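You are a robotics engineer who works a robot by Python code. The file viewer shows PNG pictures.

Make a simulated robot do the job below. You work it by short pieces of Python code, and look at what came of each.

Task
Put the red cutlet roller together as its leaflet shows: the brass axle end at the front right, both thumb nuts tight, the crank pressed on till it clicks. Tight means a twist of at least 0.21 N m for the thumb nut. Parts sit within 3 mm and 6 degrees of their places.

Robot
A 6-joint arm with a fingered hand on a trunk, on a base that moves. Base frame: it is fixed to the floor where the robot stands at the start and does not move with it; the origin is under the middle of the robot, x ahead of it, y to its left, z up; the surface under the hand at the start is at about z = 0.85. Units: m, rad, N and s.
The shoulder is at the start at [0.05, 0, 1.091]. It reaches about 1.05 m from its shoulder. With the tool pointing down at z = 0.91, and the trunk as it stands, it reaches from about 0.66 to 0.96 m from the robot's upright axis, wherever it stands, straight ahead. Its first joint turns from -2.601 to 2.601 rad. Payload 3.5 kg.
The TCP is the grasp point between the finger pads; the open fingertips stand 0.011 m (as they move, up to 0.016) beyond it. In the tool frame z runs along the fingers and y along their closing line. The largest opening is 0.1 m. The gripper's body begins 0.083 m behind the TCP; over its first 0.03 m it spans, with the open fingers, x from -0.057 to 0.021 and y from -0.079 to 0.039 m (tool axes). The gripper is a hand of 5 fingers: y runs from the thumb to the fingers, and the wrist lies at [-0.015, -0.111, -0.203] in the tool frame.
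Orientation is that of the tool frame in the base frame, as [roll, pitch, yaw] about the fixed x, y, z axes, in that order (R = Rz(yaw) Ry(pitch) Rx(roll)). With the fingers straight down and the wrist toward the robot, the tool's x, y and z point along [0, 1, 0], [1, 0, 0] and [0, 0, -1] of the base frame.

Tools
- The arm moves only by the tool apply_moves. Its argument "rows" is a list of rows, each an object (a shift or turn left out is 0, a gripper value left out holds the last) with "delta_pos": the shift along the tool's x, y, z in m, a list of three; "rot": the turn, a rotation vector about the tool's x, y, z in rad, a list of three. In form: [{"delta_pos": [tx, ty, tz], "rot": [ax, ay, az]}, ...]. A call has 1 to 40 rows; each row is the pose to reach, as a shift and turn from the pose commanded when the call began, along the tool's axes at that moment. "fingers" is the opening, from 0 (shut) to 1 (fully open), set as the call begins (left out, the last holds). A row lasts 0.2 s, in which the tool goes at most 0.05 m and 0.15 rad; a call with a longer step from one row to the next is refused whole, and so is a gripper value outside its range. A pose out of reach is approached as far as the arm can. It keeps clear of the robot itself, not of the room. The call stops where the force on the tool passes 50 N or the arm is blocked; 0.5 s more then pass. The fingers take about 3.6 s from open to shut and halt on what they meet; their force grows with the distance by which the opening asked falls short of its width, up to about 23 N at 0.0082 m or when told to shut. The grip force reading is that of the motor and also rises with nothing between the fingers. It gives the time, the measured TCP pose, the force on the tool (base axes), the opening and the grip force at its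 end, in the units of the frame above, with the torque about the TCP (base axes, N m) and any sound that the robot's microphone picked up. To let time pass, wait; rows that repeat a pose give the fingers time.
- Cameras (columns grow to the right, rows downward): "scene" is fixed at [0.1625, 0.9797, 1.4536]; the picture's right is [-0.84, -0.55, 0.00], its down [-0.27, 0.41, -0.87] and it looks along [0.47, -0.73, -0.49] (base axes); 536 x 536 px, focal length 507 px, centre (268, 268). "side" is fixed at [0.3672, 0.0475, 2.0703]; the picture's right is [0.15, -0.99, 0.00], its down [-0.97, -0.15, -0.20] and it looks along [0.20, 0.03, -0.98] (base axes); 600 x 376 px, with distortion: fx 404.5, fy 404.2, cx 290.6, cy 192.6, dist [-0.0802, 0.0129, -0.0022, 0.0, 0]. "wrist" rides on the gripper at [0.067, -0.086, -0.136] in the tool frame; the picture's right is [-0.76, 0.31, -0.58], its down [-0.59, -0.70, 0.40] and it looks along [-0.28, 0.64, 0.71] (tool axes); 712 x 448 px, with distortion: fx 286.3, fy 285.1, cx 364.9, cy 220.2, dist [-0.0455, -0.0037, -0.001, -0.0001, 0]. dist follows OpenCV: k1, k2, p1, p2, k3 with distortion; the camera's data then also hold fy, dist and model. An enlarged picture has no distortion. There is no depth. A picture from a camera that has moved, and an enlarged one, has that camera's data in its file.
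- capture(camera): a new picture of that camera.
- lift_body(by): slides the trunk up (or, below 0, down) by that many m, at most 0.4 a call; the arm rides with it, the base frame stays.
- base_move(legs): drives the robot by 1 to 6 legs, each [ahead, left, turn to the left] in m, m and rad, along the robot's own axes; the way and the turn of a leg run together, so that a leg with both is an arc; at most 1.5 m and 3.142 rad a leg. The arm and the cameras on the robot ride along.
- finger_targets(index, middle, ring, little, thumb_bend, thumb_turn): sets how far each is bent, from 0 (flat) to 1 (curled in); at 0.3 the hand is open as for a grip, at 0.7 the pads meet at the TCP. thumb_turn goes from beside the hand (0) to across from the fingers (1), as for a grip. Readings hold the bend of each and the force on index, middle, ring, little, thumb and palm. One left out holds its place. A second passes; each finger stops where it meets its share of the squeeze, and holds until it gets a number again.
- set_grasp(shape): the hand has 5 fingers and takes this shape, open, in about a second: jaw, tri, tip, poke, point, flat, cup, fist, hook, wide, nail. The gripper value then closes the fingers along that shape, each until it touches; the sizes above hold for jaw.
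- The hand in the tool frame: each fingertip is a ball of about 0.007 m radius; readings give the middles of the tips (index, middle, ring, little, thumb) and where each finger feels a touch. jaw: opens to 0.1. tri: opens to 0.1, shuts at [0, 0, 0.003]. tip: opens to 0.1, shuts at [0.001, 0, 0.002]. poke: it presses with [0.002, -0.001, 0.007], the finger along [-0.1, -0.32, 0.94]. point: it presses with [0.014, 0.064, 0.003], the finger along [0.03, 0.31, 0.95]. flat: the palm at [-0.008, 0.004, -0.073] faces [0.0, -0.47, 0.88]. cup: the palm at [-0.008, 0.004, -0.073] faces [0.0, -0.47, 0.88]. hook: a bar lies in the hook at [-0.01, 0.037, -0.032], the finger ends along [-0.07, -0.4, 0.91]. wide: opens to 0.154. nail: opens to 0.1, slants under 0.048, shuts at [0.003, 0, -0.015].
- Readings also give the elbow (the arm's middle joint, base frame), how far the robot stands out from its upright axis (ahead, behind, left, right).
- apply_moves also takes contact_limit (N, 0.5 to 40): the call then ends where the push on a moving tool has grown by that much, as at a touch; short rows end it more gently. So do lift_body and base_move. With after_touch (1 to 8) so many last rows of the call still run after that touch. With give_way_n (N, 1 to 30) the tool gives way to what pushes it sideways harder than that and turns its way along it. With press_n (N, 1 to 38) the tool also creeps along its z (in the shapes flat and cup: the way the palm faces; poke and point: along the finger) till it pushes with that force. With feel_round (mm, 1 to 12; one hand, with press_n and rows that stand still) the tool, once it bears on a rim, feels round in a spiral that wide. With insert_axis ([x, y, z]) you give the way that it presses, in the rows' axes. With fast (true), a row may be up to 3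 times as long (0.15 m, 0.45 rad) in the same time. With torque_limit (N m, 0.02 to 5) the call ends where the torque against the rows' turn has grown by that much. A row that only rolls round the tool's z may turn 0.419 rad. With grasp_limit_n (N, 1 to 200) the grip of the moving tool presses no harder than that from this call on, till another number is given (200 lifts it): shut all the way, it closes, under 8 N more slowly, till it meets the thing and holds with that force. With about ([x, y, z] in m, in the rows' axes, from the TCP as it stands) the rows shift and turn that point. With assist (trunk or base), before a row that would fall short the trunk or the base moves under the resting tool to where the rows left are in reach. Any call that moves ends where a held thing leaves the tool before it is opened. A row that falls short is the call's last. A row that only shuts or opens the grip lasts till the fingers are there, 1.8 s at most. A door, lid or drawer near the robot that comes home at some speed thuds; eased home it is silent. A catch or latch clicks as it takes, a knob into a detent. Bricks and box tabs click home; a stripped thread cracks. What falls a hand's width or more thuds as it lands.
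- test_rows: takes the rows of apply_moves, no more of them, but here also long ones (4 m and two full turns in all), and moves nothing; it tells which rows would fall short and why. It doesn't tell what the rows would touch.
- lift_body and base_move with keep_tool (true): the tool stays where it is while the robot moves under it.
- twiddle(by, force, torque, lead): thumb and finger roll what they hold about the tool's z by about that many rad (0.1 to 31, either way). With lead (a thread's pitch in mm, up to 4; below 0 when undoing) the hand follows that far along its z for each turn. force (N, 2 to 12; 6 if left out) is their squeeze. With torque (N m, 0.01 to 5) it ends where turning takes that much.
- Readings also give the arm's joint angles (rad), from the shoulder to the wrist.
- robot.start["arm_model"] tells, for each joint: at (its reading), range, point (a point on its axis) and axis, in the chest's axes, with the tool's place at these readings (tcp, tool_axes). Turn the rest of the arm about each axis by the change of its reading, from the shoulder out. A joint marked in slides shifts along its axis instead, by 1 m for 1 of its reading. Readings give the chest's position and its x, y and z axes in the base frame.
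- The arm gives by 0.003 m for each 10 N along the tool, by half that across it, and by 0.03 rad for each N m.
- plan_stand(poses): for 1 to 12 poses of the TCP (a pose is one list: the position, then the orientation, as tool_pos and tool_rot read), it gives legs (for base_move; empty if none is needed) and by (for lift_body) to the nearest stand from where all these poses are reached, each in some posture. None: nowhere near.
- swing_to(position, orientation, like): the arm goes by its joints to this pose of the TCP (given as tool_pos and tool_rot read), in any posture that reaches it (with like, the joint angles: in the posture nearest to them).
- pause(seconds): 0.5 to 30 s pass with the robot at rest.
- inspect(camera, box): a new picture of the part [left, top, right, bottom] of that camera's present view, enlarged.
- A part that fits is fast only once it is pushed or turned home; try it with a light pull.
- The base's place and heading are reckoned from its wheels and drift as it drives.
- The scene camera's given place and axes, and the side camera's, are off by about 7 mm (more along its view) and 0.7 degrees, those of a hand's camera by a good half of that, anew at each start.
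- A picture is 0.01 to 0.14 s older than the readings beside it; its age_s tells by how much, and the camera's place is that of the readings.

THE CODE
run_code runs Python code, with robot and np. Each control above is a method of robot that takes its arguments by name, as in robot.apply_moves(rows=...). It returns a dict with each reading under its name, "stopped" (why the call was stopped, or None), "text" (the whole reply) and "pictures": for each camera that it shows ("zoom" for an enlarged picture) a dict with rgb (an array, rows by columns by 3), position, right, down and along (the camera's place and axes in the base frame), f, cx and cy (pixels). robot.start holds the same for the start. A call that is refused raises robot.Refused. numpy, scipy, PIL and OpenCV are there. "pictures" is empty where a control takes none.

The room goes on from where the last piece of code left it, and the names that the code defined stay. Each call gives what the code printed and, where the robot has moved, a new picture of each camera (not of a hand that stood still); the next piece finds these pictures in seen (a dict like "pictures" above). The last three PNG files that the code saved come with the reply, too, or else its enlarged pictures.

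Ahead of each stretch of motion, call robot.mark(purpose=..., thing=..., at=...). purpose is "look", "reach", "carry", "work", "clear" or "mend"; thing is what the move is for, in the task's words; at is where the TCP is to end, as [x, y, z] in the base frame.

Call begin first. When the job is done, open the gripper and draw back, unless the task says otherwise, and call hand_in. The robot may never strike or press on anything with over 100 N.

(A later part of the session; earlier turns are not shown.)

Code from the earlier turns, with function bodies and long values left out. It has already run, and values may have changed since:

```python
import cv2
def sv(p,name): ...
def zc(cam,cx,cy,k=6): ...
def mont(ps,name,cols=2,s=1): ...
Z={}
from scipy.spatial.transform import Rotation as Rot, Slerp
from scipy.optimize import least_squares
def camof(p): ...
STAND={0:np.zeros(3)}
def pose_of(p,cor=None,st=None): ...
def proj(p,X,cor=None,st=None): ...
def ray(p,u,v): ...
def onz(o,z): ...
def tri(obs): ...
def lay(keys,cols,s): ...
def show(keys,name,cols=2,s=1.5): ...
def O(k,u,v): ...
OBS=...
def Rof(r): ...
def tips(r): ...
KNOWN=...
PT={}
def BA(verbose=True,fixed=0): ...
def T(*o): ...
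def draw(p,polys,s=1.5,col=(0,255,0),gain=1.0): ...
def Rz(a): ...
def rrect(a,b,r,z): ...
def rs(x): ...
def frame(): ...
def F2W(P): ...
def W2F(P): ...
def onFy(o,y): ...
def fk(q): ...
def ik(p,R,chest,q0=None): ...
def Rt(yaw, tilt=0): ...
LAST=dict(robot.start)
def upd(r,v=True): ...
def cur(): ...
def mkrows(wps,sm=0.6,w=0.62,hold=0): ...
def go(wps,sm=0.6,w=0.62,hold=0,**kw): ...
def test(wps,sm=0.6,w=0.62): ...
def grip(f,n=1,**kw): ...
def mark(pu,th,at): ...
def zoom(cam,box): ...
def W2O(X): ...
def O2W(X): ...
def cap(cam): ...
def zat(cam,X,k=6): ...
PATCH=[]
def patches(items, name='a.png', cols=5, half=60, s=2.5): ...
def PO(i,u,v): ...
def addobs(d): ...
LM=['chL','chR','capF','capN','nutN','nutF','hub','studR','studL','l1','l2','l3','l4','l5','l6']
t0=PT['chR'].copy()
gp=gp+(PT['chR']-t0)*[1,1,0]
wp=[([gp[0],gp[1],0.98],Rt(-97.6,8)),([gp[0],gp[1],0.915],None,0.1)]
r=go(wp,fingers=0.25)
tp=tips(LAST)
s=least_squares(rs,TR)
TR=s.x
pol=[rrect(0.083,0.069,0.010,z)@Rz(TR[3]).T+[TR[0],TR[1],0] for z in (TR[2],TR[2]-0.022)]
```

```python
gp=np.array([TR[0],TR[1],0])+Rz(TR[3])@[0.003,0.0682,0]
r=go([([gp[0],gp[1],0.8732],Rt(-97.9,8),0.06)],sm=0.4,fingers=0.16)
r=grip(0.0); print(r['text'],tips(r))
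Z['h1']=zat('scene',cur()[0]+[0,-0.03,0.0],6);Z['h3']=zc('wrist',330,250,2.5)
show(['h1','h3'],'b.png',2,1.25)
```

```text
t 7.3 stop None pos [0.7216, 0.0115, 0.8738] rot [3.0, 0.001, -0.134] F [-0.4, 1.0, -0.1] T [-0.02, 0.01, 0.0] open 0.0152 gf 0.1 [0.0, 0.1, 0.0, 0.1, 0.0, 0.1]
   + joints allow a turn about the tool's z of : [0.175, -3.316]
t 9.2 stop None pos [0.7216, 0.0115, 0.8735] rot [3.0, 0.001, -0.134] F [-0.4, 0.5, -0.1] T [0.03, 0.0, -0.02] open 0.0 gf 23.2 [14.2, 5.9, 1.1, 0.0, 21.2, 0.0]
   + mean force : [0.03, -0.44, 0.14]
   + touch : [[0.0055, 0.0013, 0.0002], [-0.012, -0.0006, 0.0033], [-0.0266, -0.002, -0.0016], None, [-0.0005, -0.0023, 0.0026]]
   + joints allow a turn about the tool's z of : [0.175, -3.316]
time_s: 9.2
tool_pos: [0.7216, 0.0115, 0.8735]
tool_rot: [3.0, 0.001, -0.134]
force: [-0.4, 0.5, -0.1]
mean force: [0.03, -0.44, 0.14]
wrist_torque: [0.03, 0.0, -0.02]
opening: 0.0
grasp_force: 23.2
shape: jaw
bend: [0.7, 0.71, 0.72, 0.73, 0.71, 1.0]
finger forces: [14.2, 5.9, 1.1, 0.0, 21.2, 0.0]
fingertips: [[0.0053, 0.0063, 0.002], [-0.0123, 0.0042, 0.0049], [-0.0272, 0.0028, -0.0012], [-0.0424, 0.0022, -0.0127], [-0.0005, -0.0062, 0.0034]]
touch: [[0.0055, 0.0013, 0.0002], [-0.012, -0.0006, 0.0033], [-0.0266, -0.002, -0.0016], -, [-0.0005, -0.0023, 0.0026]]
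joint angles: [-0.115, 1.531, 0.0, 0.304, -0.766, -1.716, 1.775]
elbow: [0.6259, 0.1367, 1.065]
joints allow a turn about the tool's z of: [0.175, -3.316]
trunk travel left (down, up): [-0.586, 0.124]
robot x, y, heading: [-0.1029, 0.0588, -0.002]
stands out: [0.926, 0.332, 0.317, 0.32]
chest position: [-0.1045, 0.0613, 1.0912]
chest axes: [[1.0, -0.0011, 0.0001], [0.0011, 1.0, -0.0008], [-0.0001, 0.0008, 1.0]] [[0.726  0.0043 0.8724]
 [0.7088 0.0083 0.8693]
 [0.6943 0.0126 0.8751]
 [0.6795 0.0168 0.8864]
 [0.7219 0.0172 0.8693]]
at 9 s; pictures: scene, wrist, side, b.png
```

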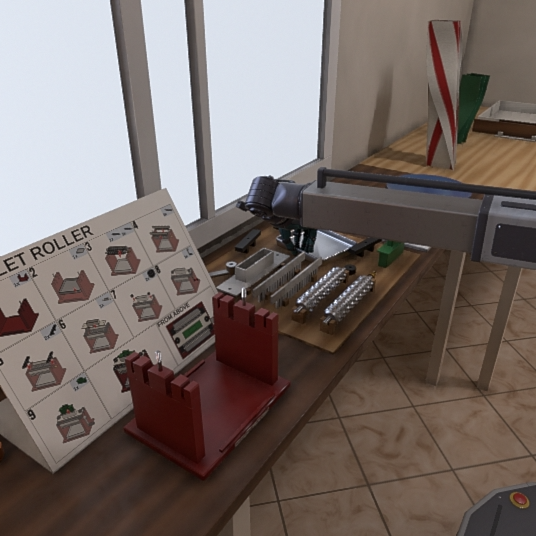

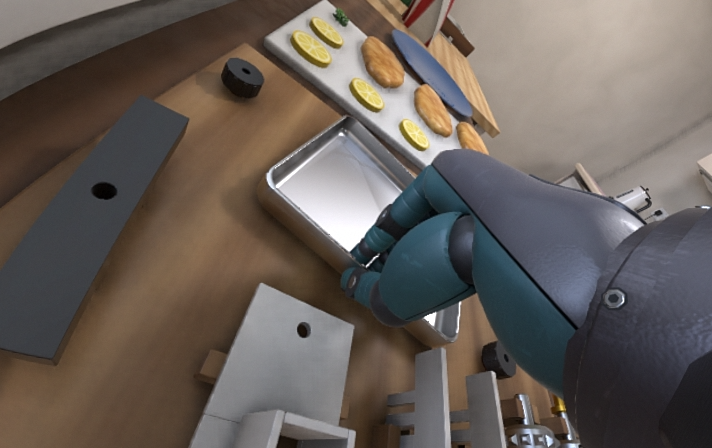

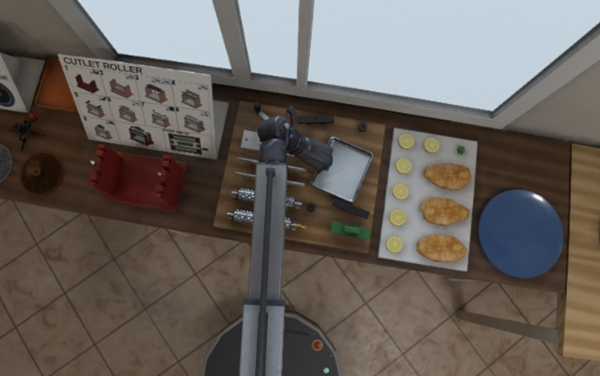

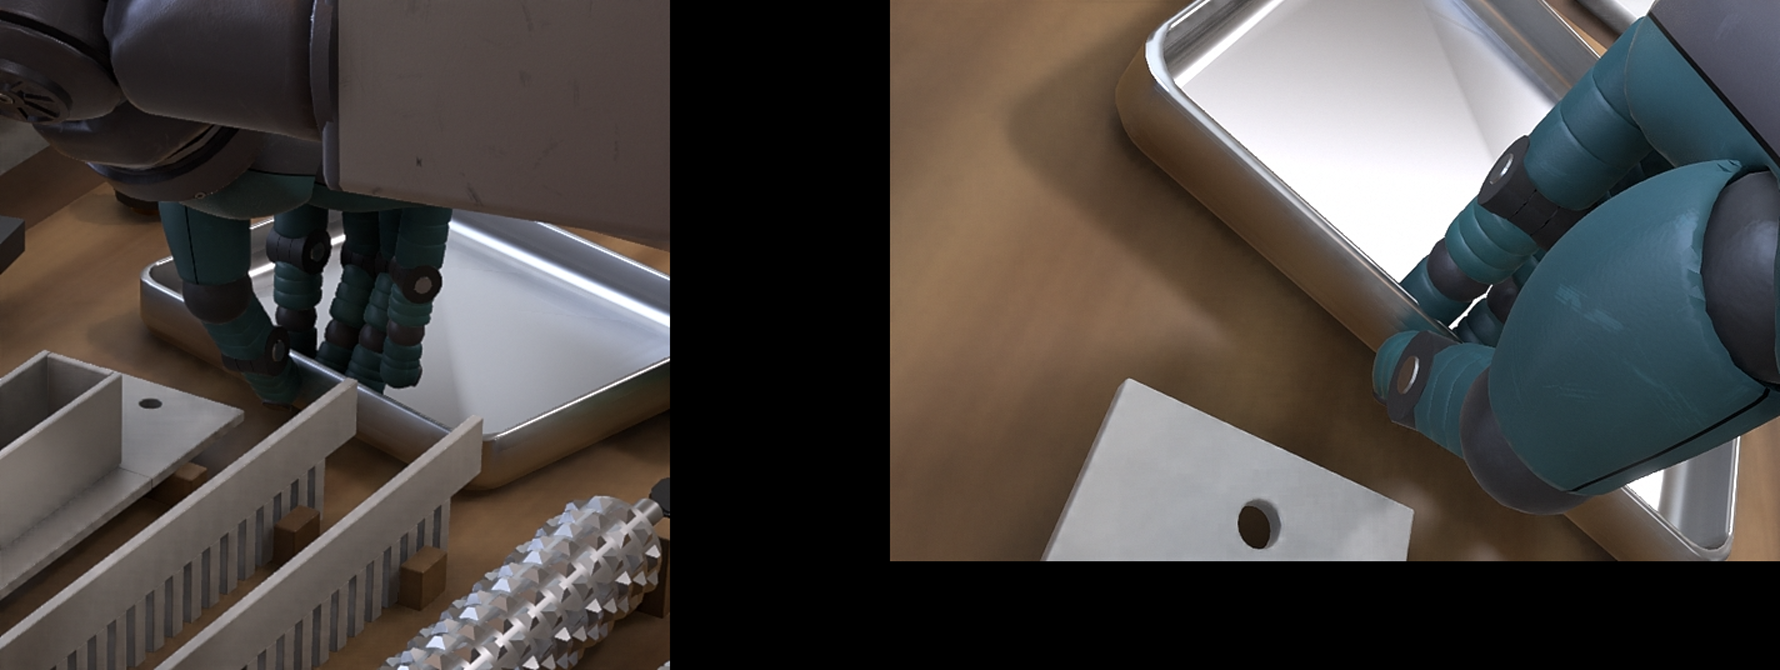

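```python
Z['h1']=zat('scene',[0.69,-0.06,0.88],4.5);Z['h2']=zat('side',[0.68,-0.06,0.88],4.5);Z['h3']=zc('wrist',350,215,1.8)
show(['h1','h2','h3'],'b.png',2,1.25)
```

```text
at 9 s; pictures: b.png
```

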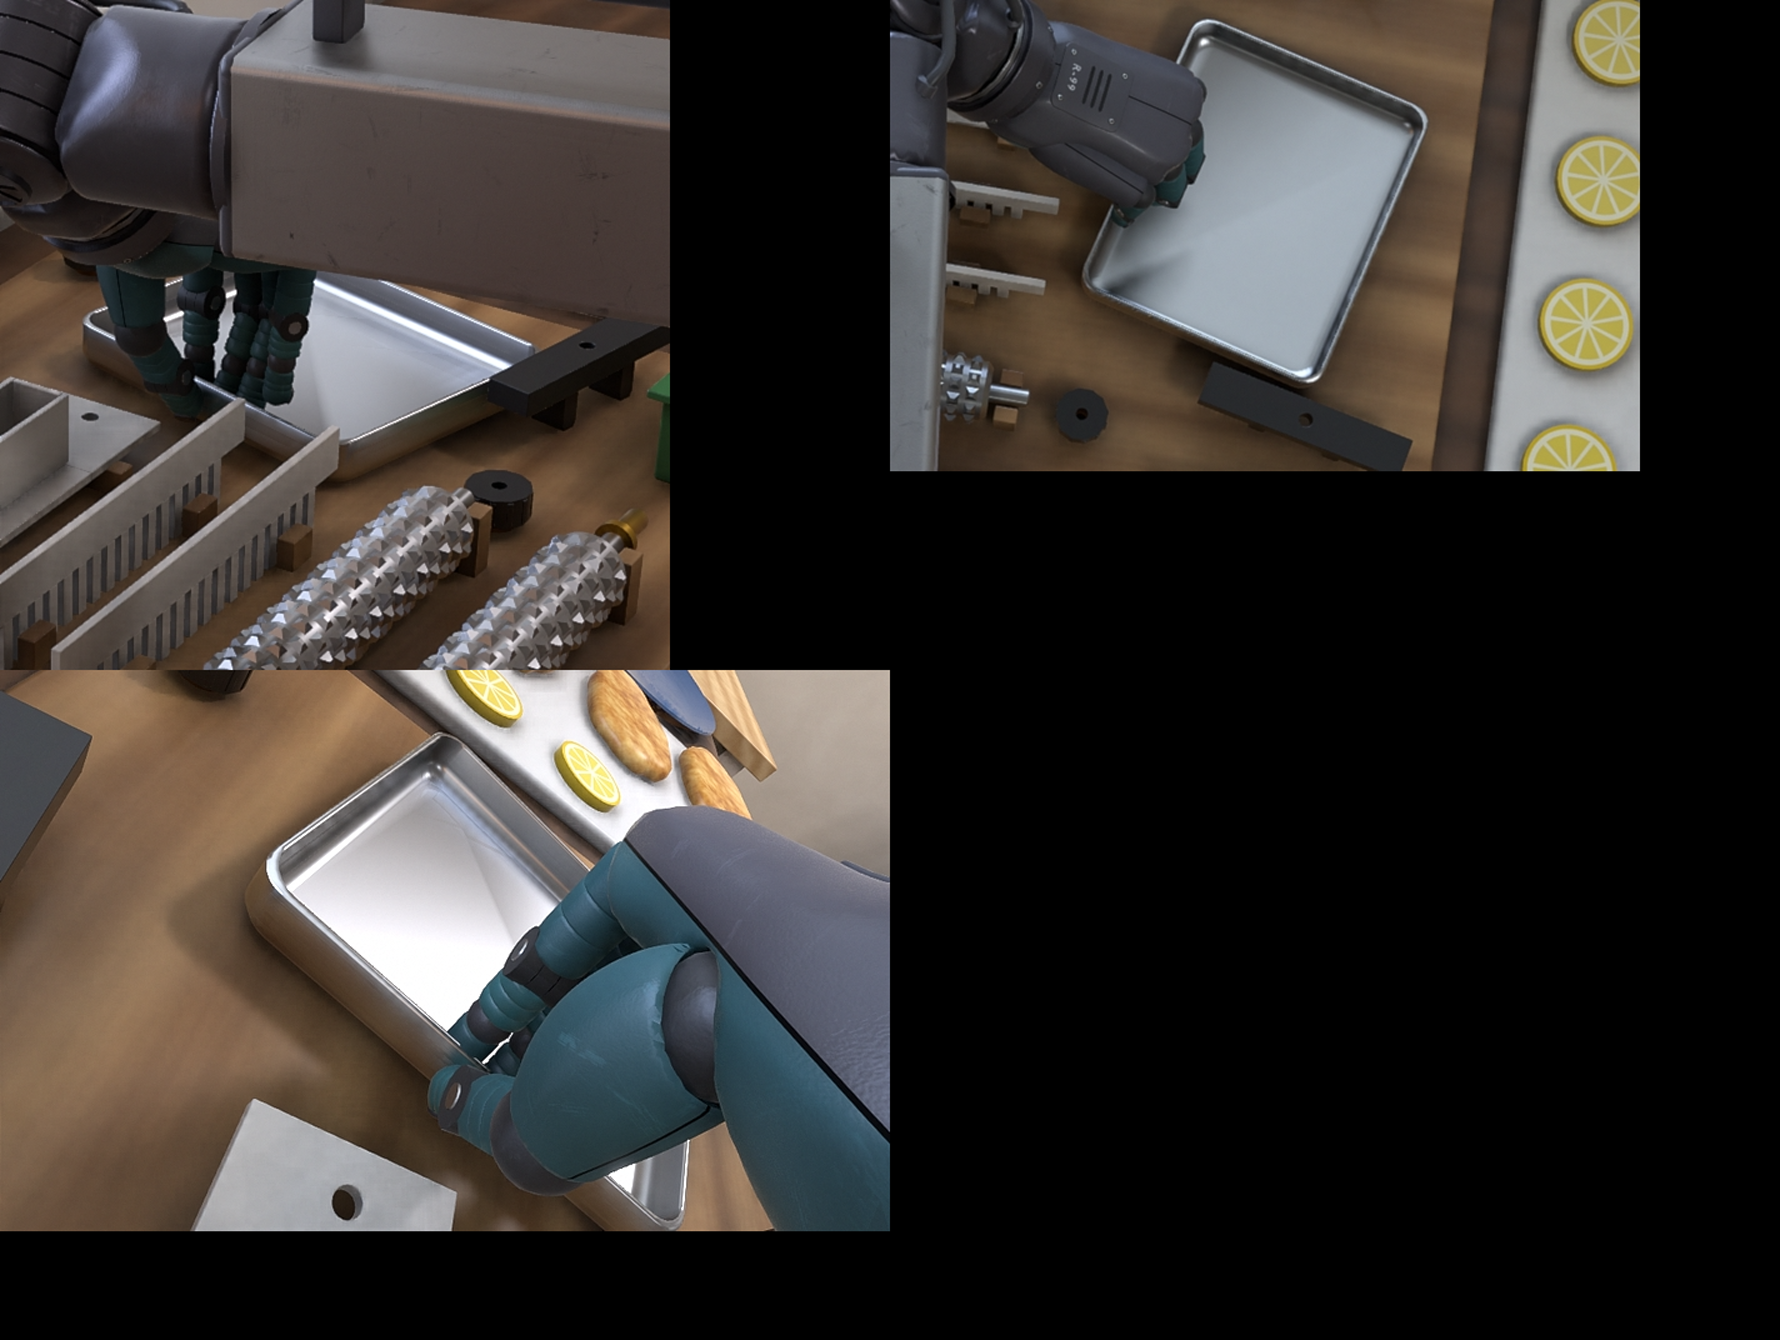

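```python
mark('carry','tray',[0.504,0.535,0.882])
p=cur()[0]
r=go([(p+[0.002,0,0.035],Rt(-95,8),0.07),(p+[-0.01,0.01,0.10],Rt(-88,8),0.12)]); print(r['fingertips'],r.get('touch'))
Z['h1']=zat('scene',cur()[0]+[0,-0.06,0],4.5);Z['h2']=zat('side',cur()[0]+[0,-0.06,0],4);Z['h3']=zc('wrist',350,215,1.8)
show(['h1','h2','h3'],'b.png',2,1.25)
```

```text
t 11.4 stop None pos [0.7116, 0.0195, 0.9751] rot [3.006, 0.001, 0.031] F [-0.3, -0.3, -1.6] T [0.06, 0.01, -0.03] open 0.0 gf 22.8 [15.0, 8.3, 1.2, 0.0, 24.3, 0.0]
   + touch : [[0.0074, 0.0042, 0.0], [-0.0122, -0.002, 0.0025], [-0.0266, -0.0014, -0.002], None, [0.0, -0.0013, 0.0039]]
   + joints allow a turn about the tool's z of : [0.524, -2.618]
[[0.0075, 0.007, 0.0022], [-0.0138, 0.0042, 0.0036], [-0.0272, 0.0037, -0.0005], [-0.0424, 0.0022, -0.0127], [0.0011, -0.0057, 0.0029]] [[0.0074, 0.0042, 0.0], [-0.0122, -0.002, 0.0025], [-0.0266, -0.0014, -0.002], None, [0.0, -0.0013, 0.0039]]
at 11 s; pictures: scene, wrist, side, b.png
```

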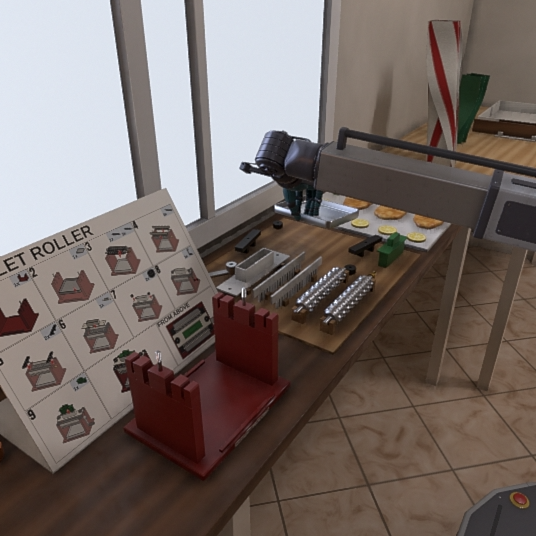

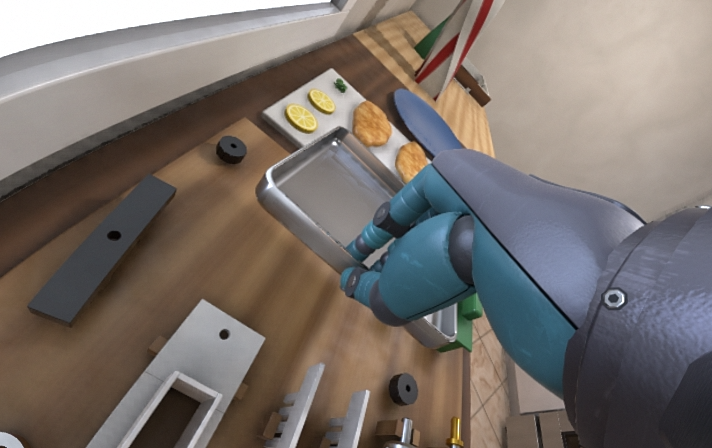

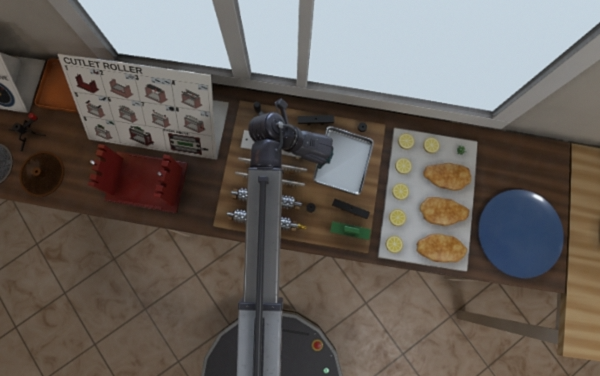

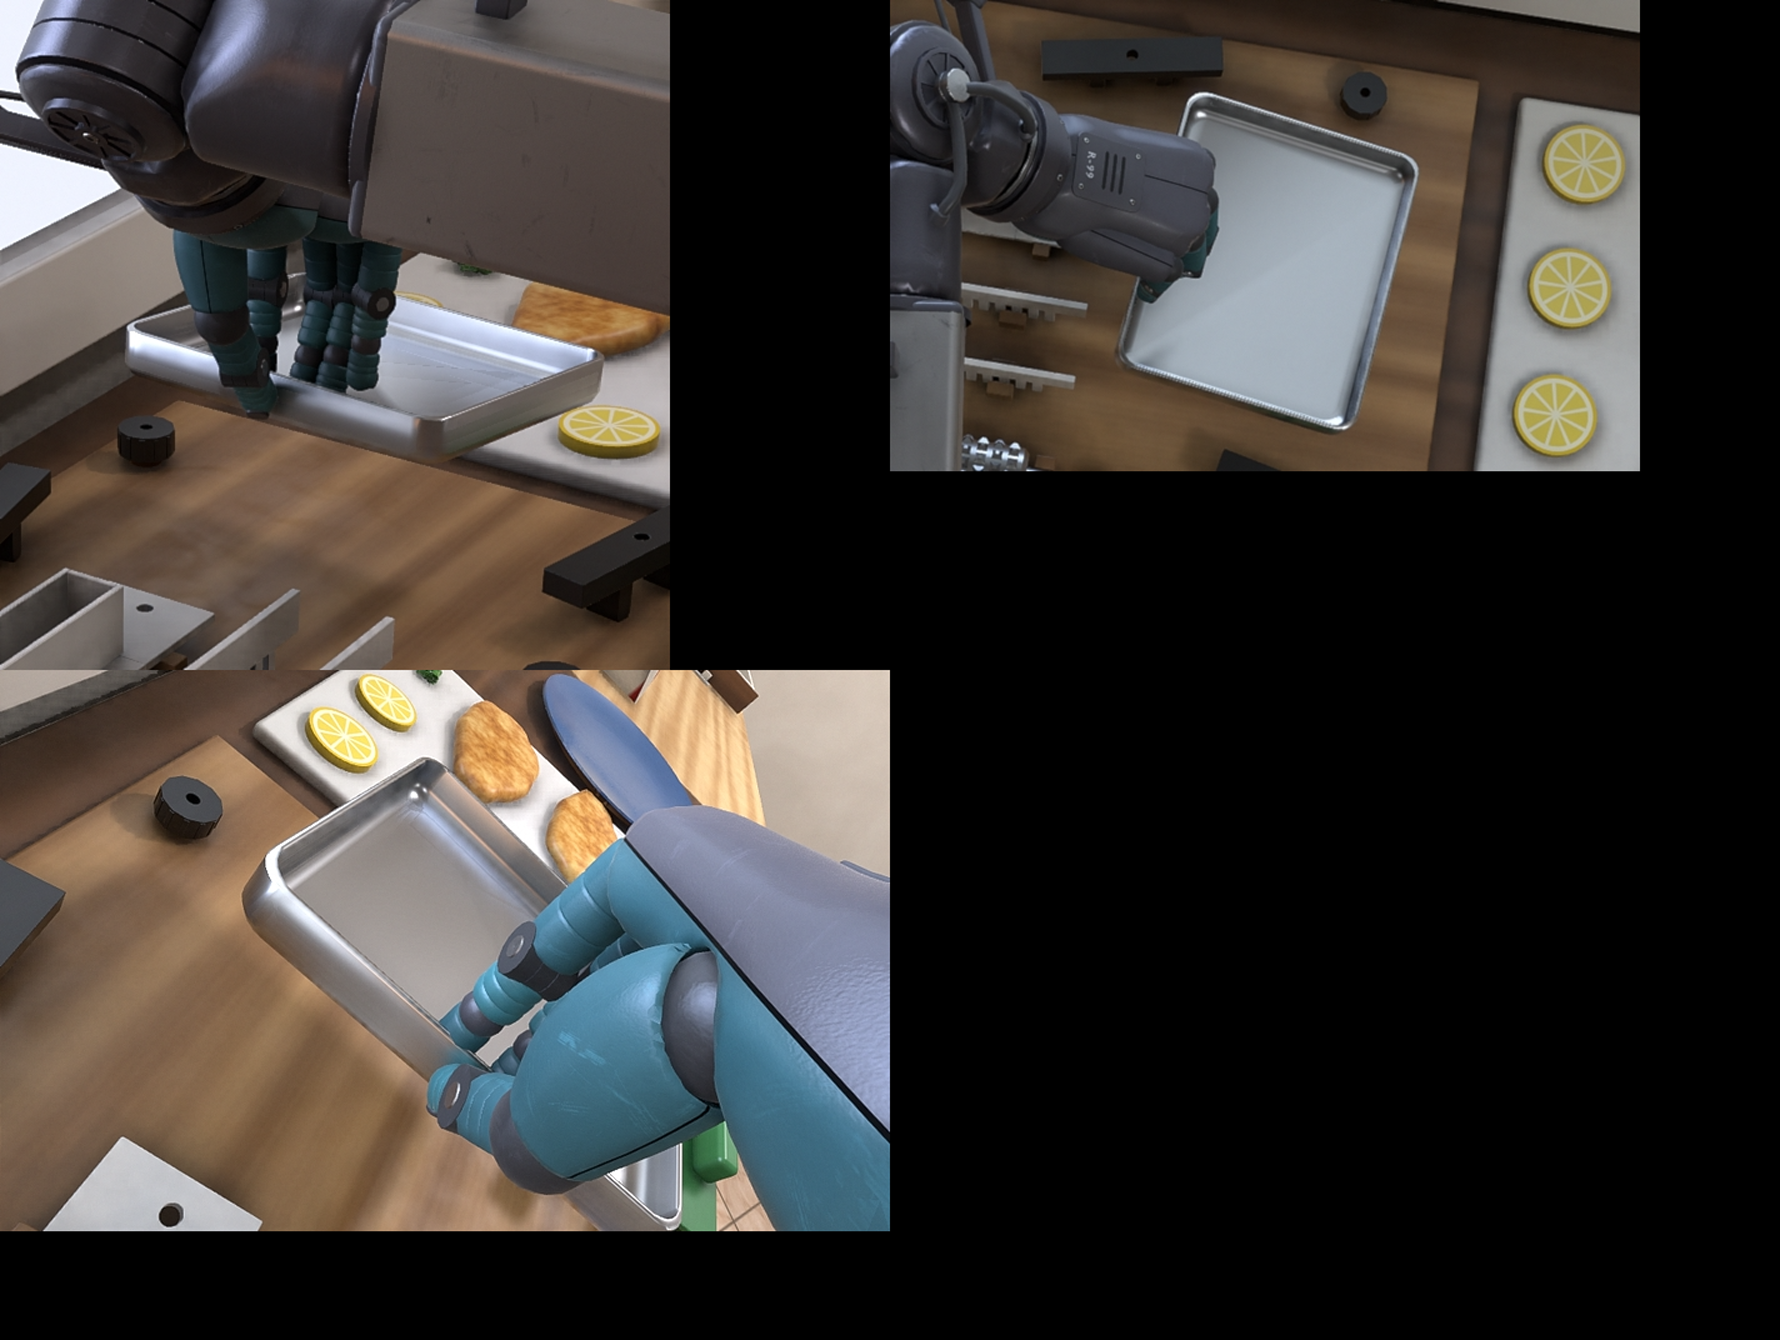

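```python
def pdist(uv,q):
    a,b=uv[:-1],uv[1:]; d=b-a; t=np.clip(((q-a)*d).sum(1)/((d*d).sum(1)+1e-12),0,1); e=a+d*t[:,None]-q
    n=np.linalg.norm(e,axis=1); i=n.argmin(); return n[i]*np.sign(d[i,0]*e[i,1]-d[i,1]*e[i,0])
def fitpose(obs,t0,R0,prior=None):
    # obs: (model point or polyline, observation)
    def f(x):
        t=t0+x[:3];R=Rot.from_rotvec(x[3:]).as_matrix()@R0; r=[]
        for M,o in obs:
            M=np.asarray(M,float); X=M@R.T+t; uv=proj(o[0],X); c,Rc=pose_of(o[0]); m=((np.atleast_2d(X).mean(0)-c)@Rc[:,2])/o[0]['f']*1000
            if M.ndim==1: r+=list((uv-o[1:3])*m)
            else: r.append(pdist(uv,np.array(o[1:3]))*m)
        return np.r_[r,x*(np.array([1,1,1,.1,.1,.1]) if prior is None else prior)]
    s=least_squares(f,np.zeros(6),x_scale=0.01); print('res mm',np.round(s.fun[:-6],1))
    return t0+s.x[:3],Rot.from_rotvec(s.x[3:]).as_matrix()@R0
def eul(R): return Rot.from_matrix(R).as_euler('xyz',degrees=True)
RIM=rrect(0.082,0.068,0.009,0)
ob=[(RIM,O('h2',*q)) for q in [(1230,101),(1390,151),(1411,200),(1360,400),(1310,418),(1150,373),(1126,325),(1183,122)]]
ob+=[(RIM,O('h1',*q)) for q in [(160,339),(390,410),(480,403),(580,365),(560,341),(420,303),(165,309)]]
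ob+=[(RIM,O('h3',*q)) for q in [(310,829),(390,777),(470,792),(560,885),(320,936),(420,1017)]]
tt,tR=fitpose(ob,cur()[0]+[0,-0.068,0],Rz(-0.1)); print(tt,eul(tR))
def inhand(t,R):
    p,Rh=cur(); return Rh.T@(t-p),Rh.T@R
def toolfor(G,t,R):
    Rh=R@G[1].T; return np.asarray(t)-Rh@G[0],Rh
G=inhand(tt,tR); FC,FA=frame(); print(FC,np.degrees(FA))
pp,RR=toolfor(G,FC+[0,0,1.07],Rz(FA+np.pi/2)); print(pp,RR)
S0=robot.start['pictures']
Z['a']=zc('side',212,76,6);Z['b']=zc('scene',165,190,6); show(['a','b'],'a.png',2,1)
```

```text
res mm [ 0.2  1.2 -1.7 -1.1 -1.3 -2.4 -0.3  0.3  1.   0.9  1.  -0.4 -0.3  0.1 -1.8 -1.9 -1.3  0.   1.1 -2.8 -0.7]
[ 0.7017 -0.0468  0.9722] [ 5.3815  0.1925 -6.6289]
[0.5725 0.5329 0.    ] -0.49922544643140404
[0.5056 0.5357 1.0666] [[-0.1371  0.9643  0.2264]
 [ 0.9905  0.1361  0.0201]
 [-0.0114  0.227  -0.9738]]
at 11 s; pictures: a.png
```

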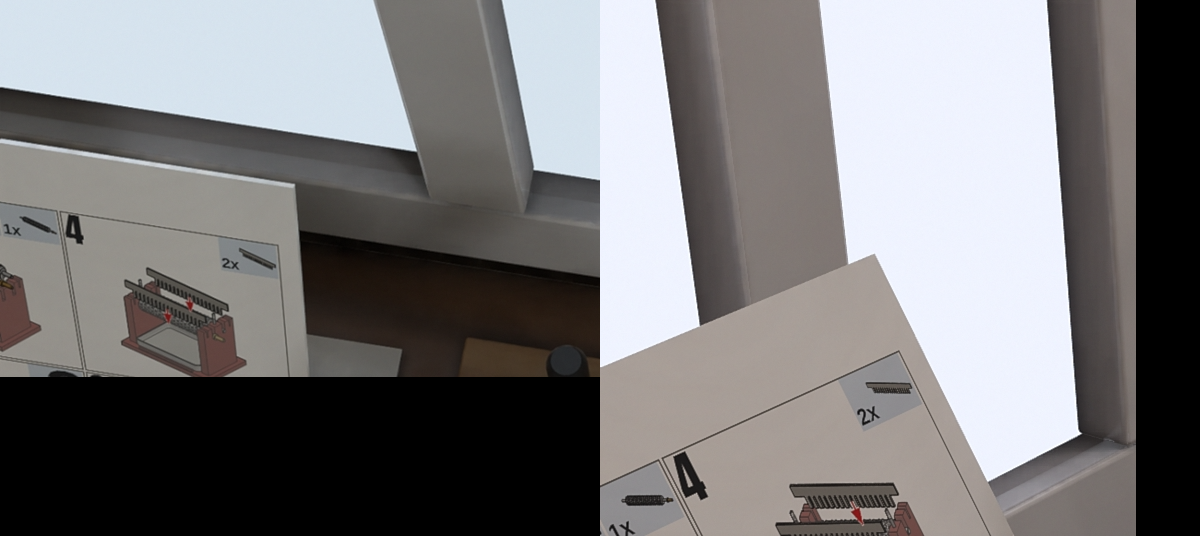

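```python
print(T(O('a',294,187),O('b',875,254)))
w1=toolfor(G,[0.60,0.17,1.085],Rz(np.radians(45)))
w2=toolfor(G,FC+[0,0,1.085],Rz(FA+np.pi/2))
w3=toolfor(G,FC+[0,0,1.04],Rz(FA+np.pi/2))
wp=[(*w1,0.18),(*w2,0.18),(*w3,0.07)]
test(wp)
r=go(wp,sm=0.7); print(r['fingertips'],r.get('touch'))
Z['h1']=zat('scene',FC+[0,0,1.02],2.8);Z['h2']=zat('side',FC+[0,0,1.02],4);Z['h3']=zc('wrist',350,215,1.6)
show(['h1','h2','h3'],'b.png',2,1.25)
patches([(n,'wrist',PT[n]) for n in LM],half=100,s=1.5)
```

```text
(array([0.8266, 0.3305, 1.1158]), array([0.4, 0.4]))
23 every row is in reach
fingertips at the last pose, as now bent (base frame): [[0.51, 0.545, 1.035], [0.511, 0.523, 1.033], [0.512, 0.51, 1.037], [0.509, 0.493, 1.049], [0.499, 0.536, 1.031]]
t 17.0 stop None pos [0.5051, 0.5372, 1.0348] rot [2.91, 0.018, 1.711] F [-0.1, 0.2, -1.7] T [0.04, 0.11, 0.01] open 0.0 gf 23.1 [15.4, 8.7, 1.6, 0.1, 25.5, 0.0]
   + touch : [[0.0067, 0.002, -0.0013], [-0.0104, -0.0002, 0.0025], [-0.0274, -0.0009, -0.0014], None, [-0.0012, -0.0035, 0.0047]]
   + joints allow a turn about the tool's z of : [1.571, -2.793]
[[0.0058, 0.0045, 0.002], [-0.0113, 0.0046, 0.0046], [-0.0279, 0.0044, 0.0007], [-0.0424, 0.0022, -0.0127], [-0.0001, -0.0069, 0.0039]] [[0.0067, 0.002, -0.0013], [-0.0104, -0.0002, 0.0025], [-0.0274, -0.0009, -0.0014], None, [-0.0012, -0.0035, 0.0047]]
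[(0, 'chL'), (1, 'chR'), (2, 'capF'), (3, 'nutF'), (4, 'hub'), (5, 'studR'), (6, 'studL'), (7, 'l1'), (8, 'l2')]
at 17 s; pictures: scene, wrist, side, b.png, a.png
```

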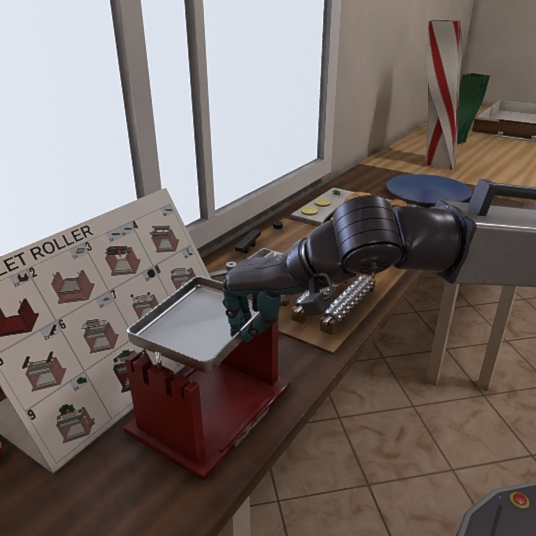

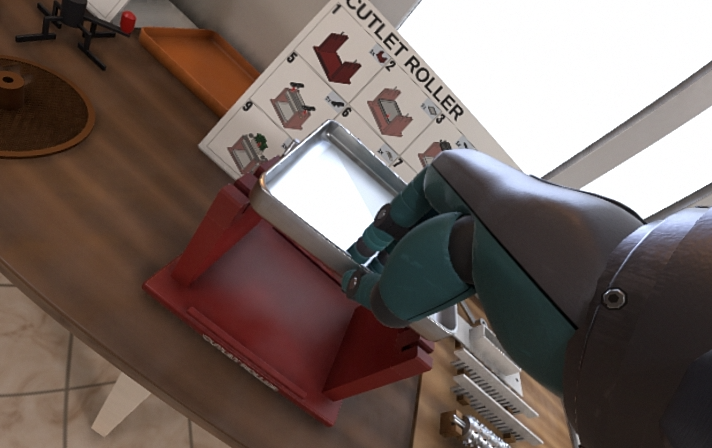

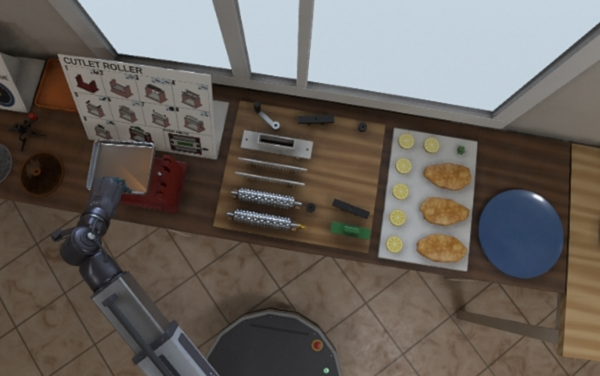

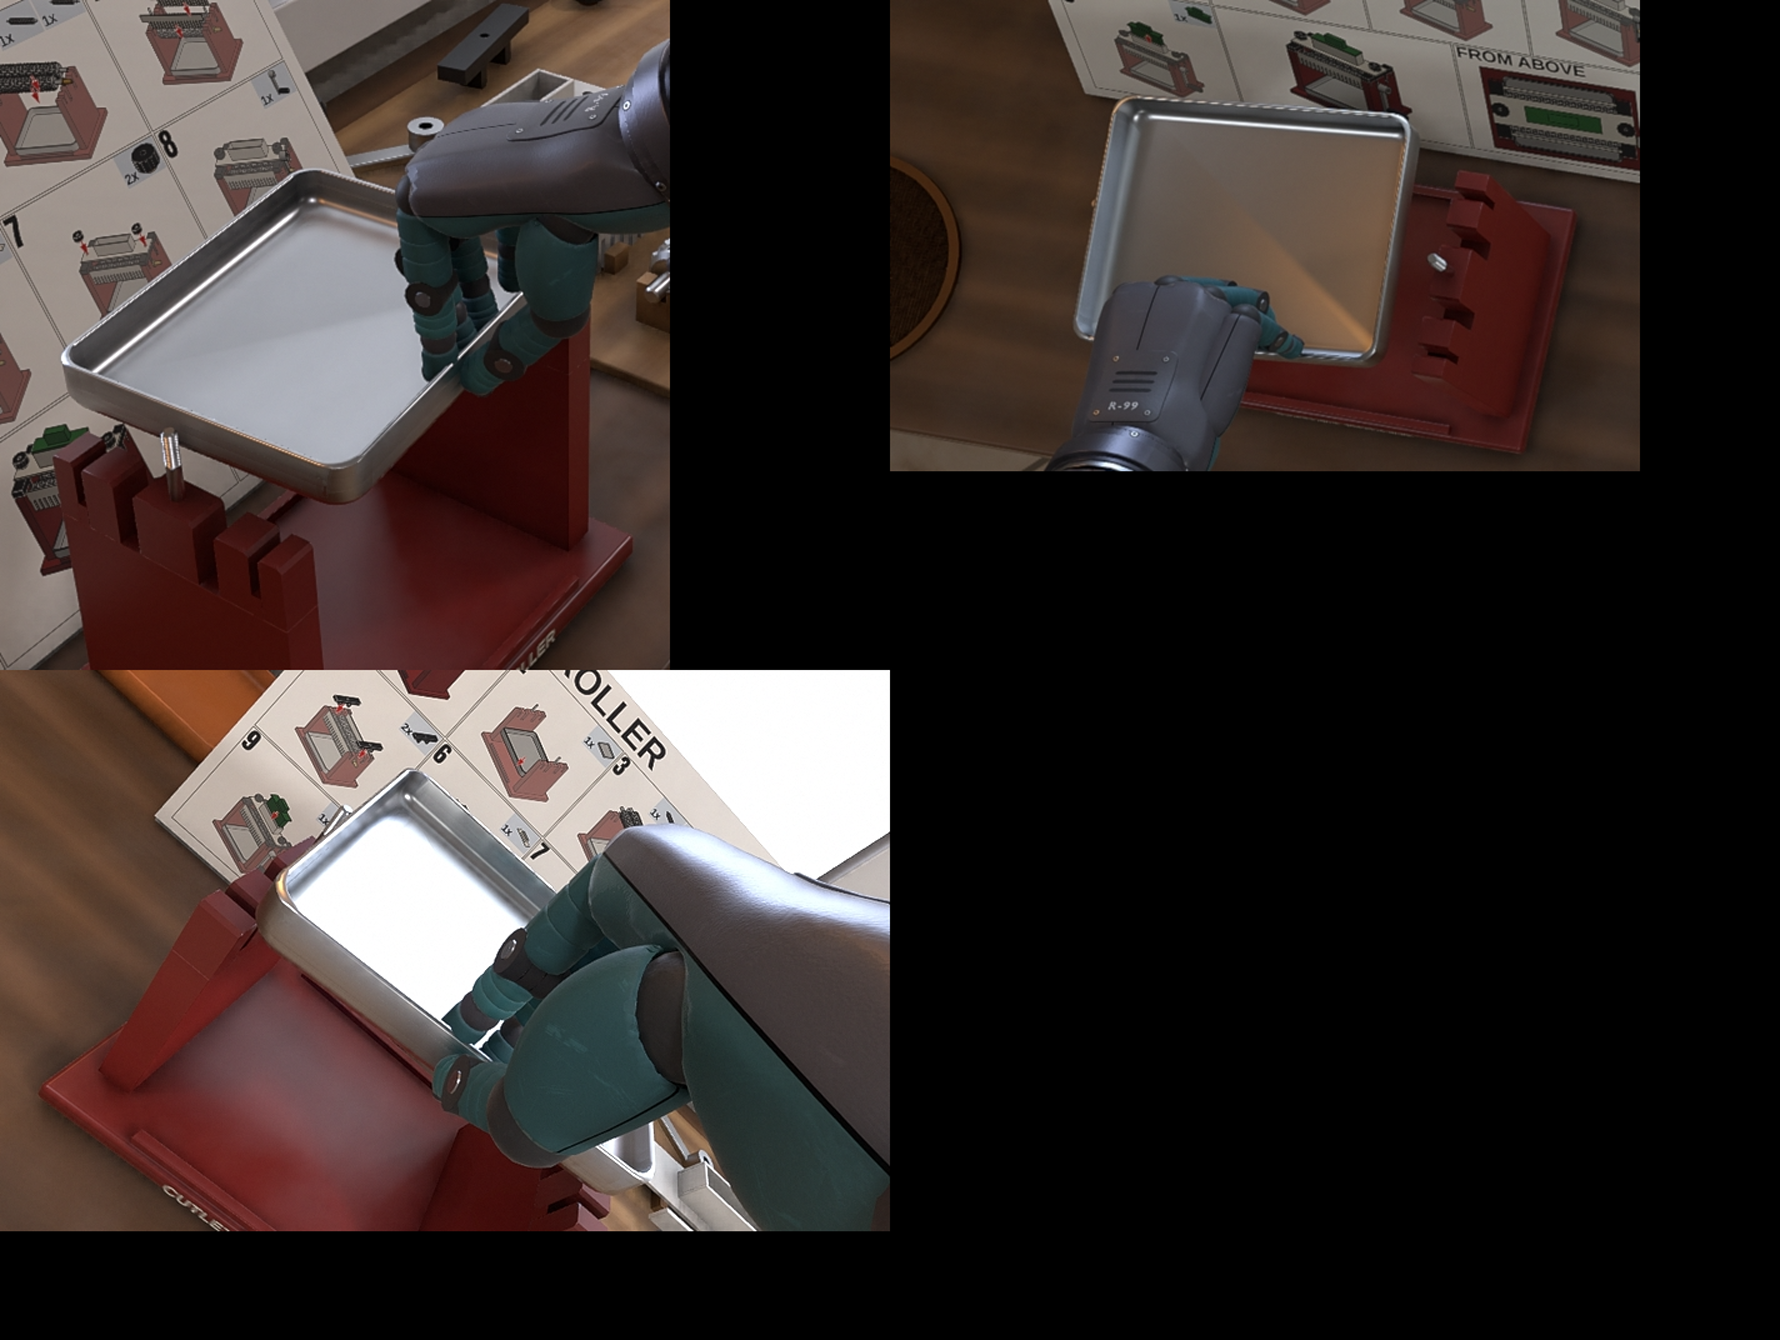

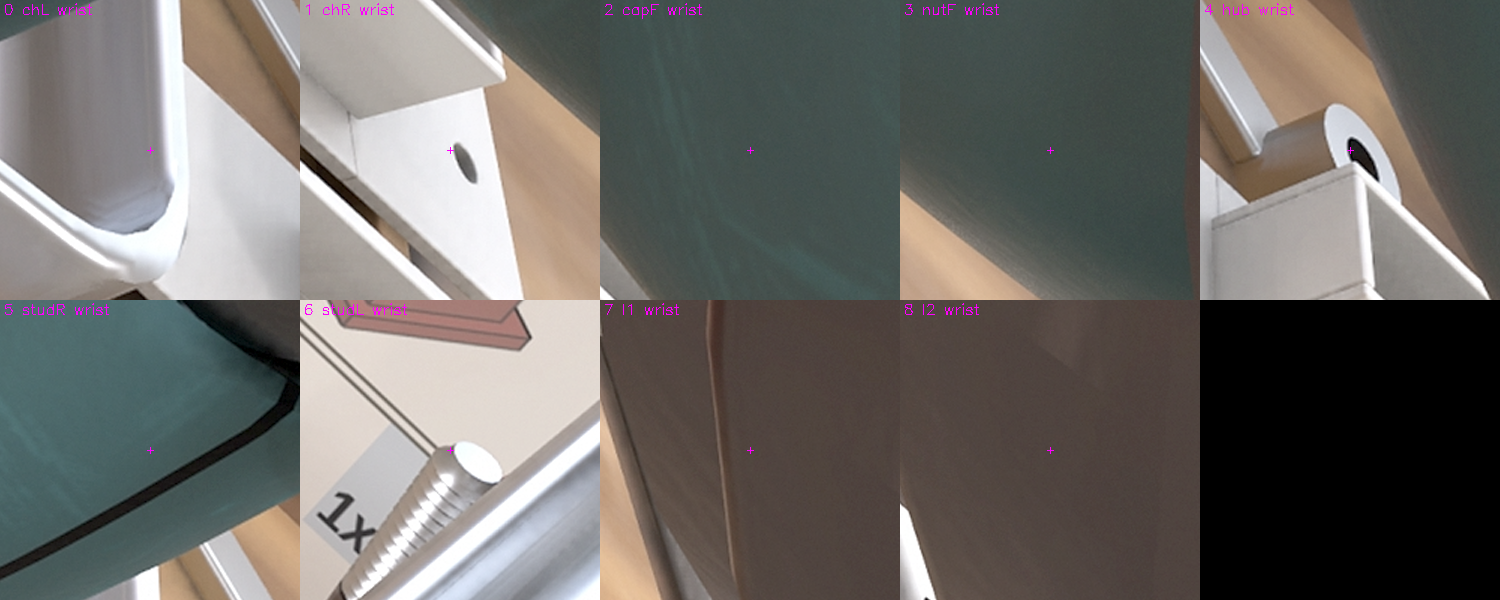

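```python
addobs({1:(465,163),4:(1363,163),6:(477,462.5)})
tp=tips(LAST)
Z['a']=zat('wrist',np.array([0.68,0.754,0.852]),6);Z['b']=zat('scene',[0.68,0.754,0.852],6);Z['c']=zat('scene',cur()[0],6)
Z['d']=zat('wrist',F2W([-0.06,0.095,0.985]),5)
show(['a','b','c','d'],'a.png',2,1.25)
BA(False,1);FC,FA=frame(); print(FC,np.degrees(FA),PT['studL'])
ob=[(RIM,O('h2',*q)) for q in [(1160,100),(1380,113),(1409,145),(1378,325),(1340,354),(1112,130),(1079,305)]]
ob+=[(RIM,O('h1',*q)) for q in [(90,328),(270,189),(340,174),(385,189),(100,378),(300,457),(375,437),(450,365),(510,305)]]
tt,tR=fitpose(ob,FC+[0,0,1.04],Rz(np.pi/2)); print(W2F(tt),eul(tR))
OUT=rrect(0.083,0.069,0.010,0)
mont([draw(Z[k],[OUT@tR.T+tt],1.25) for k in ['h1','h2','h3']],'b.png')
```

```text
[0.5722 0.5307 0.    ] -0.4616550187470432 [0.573  0.6257 1.0333]
res mm [ 1.7 -0.3 -1.5  0.2  1.1 -0.2 -0.7 -0.6 -0.6 -0.5 -0.2 -0.6 -0.3  0.8 -0.5 -0.9]
[-0.0001  0.0068  1.0423] [-0.9109  1.2633 94.0697]
at 17 s; pictures: a.png, b.png
```

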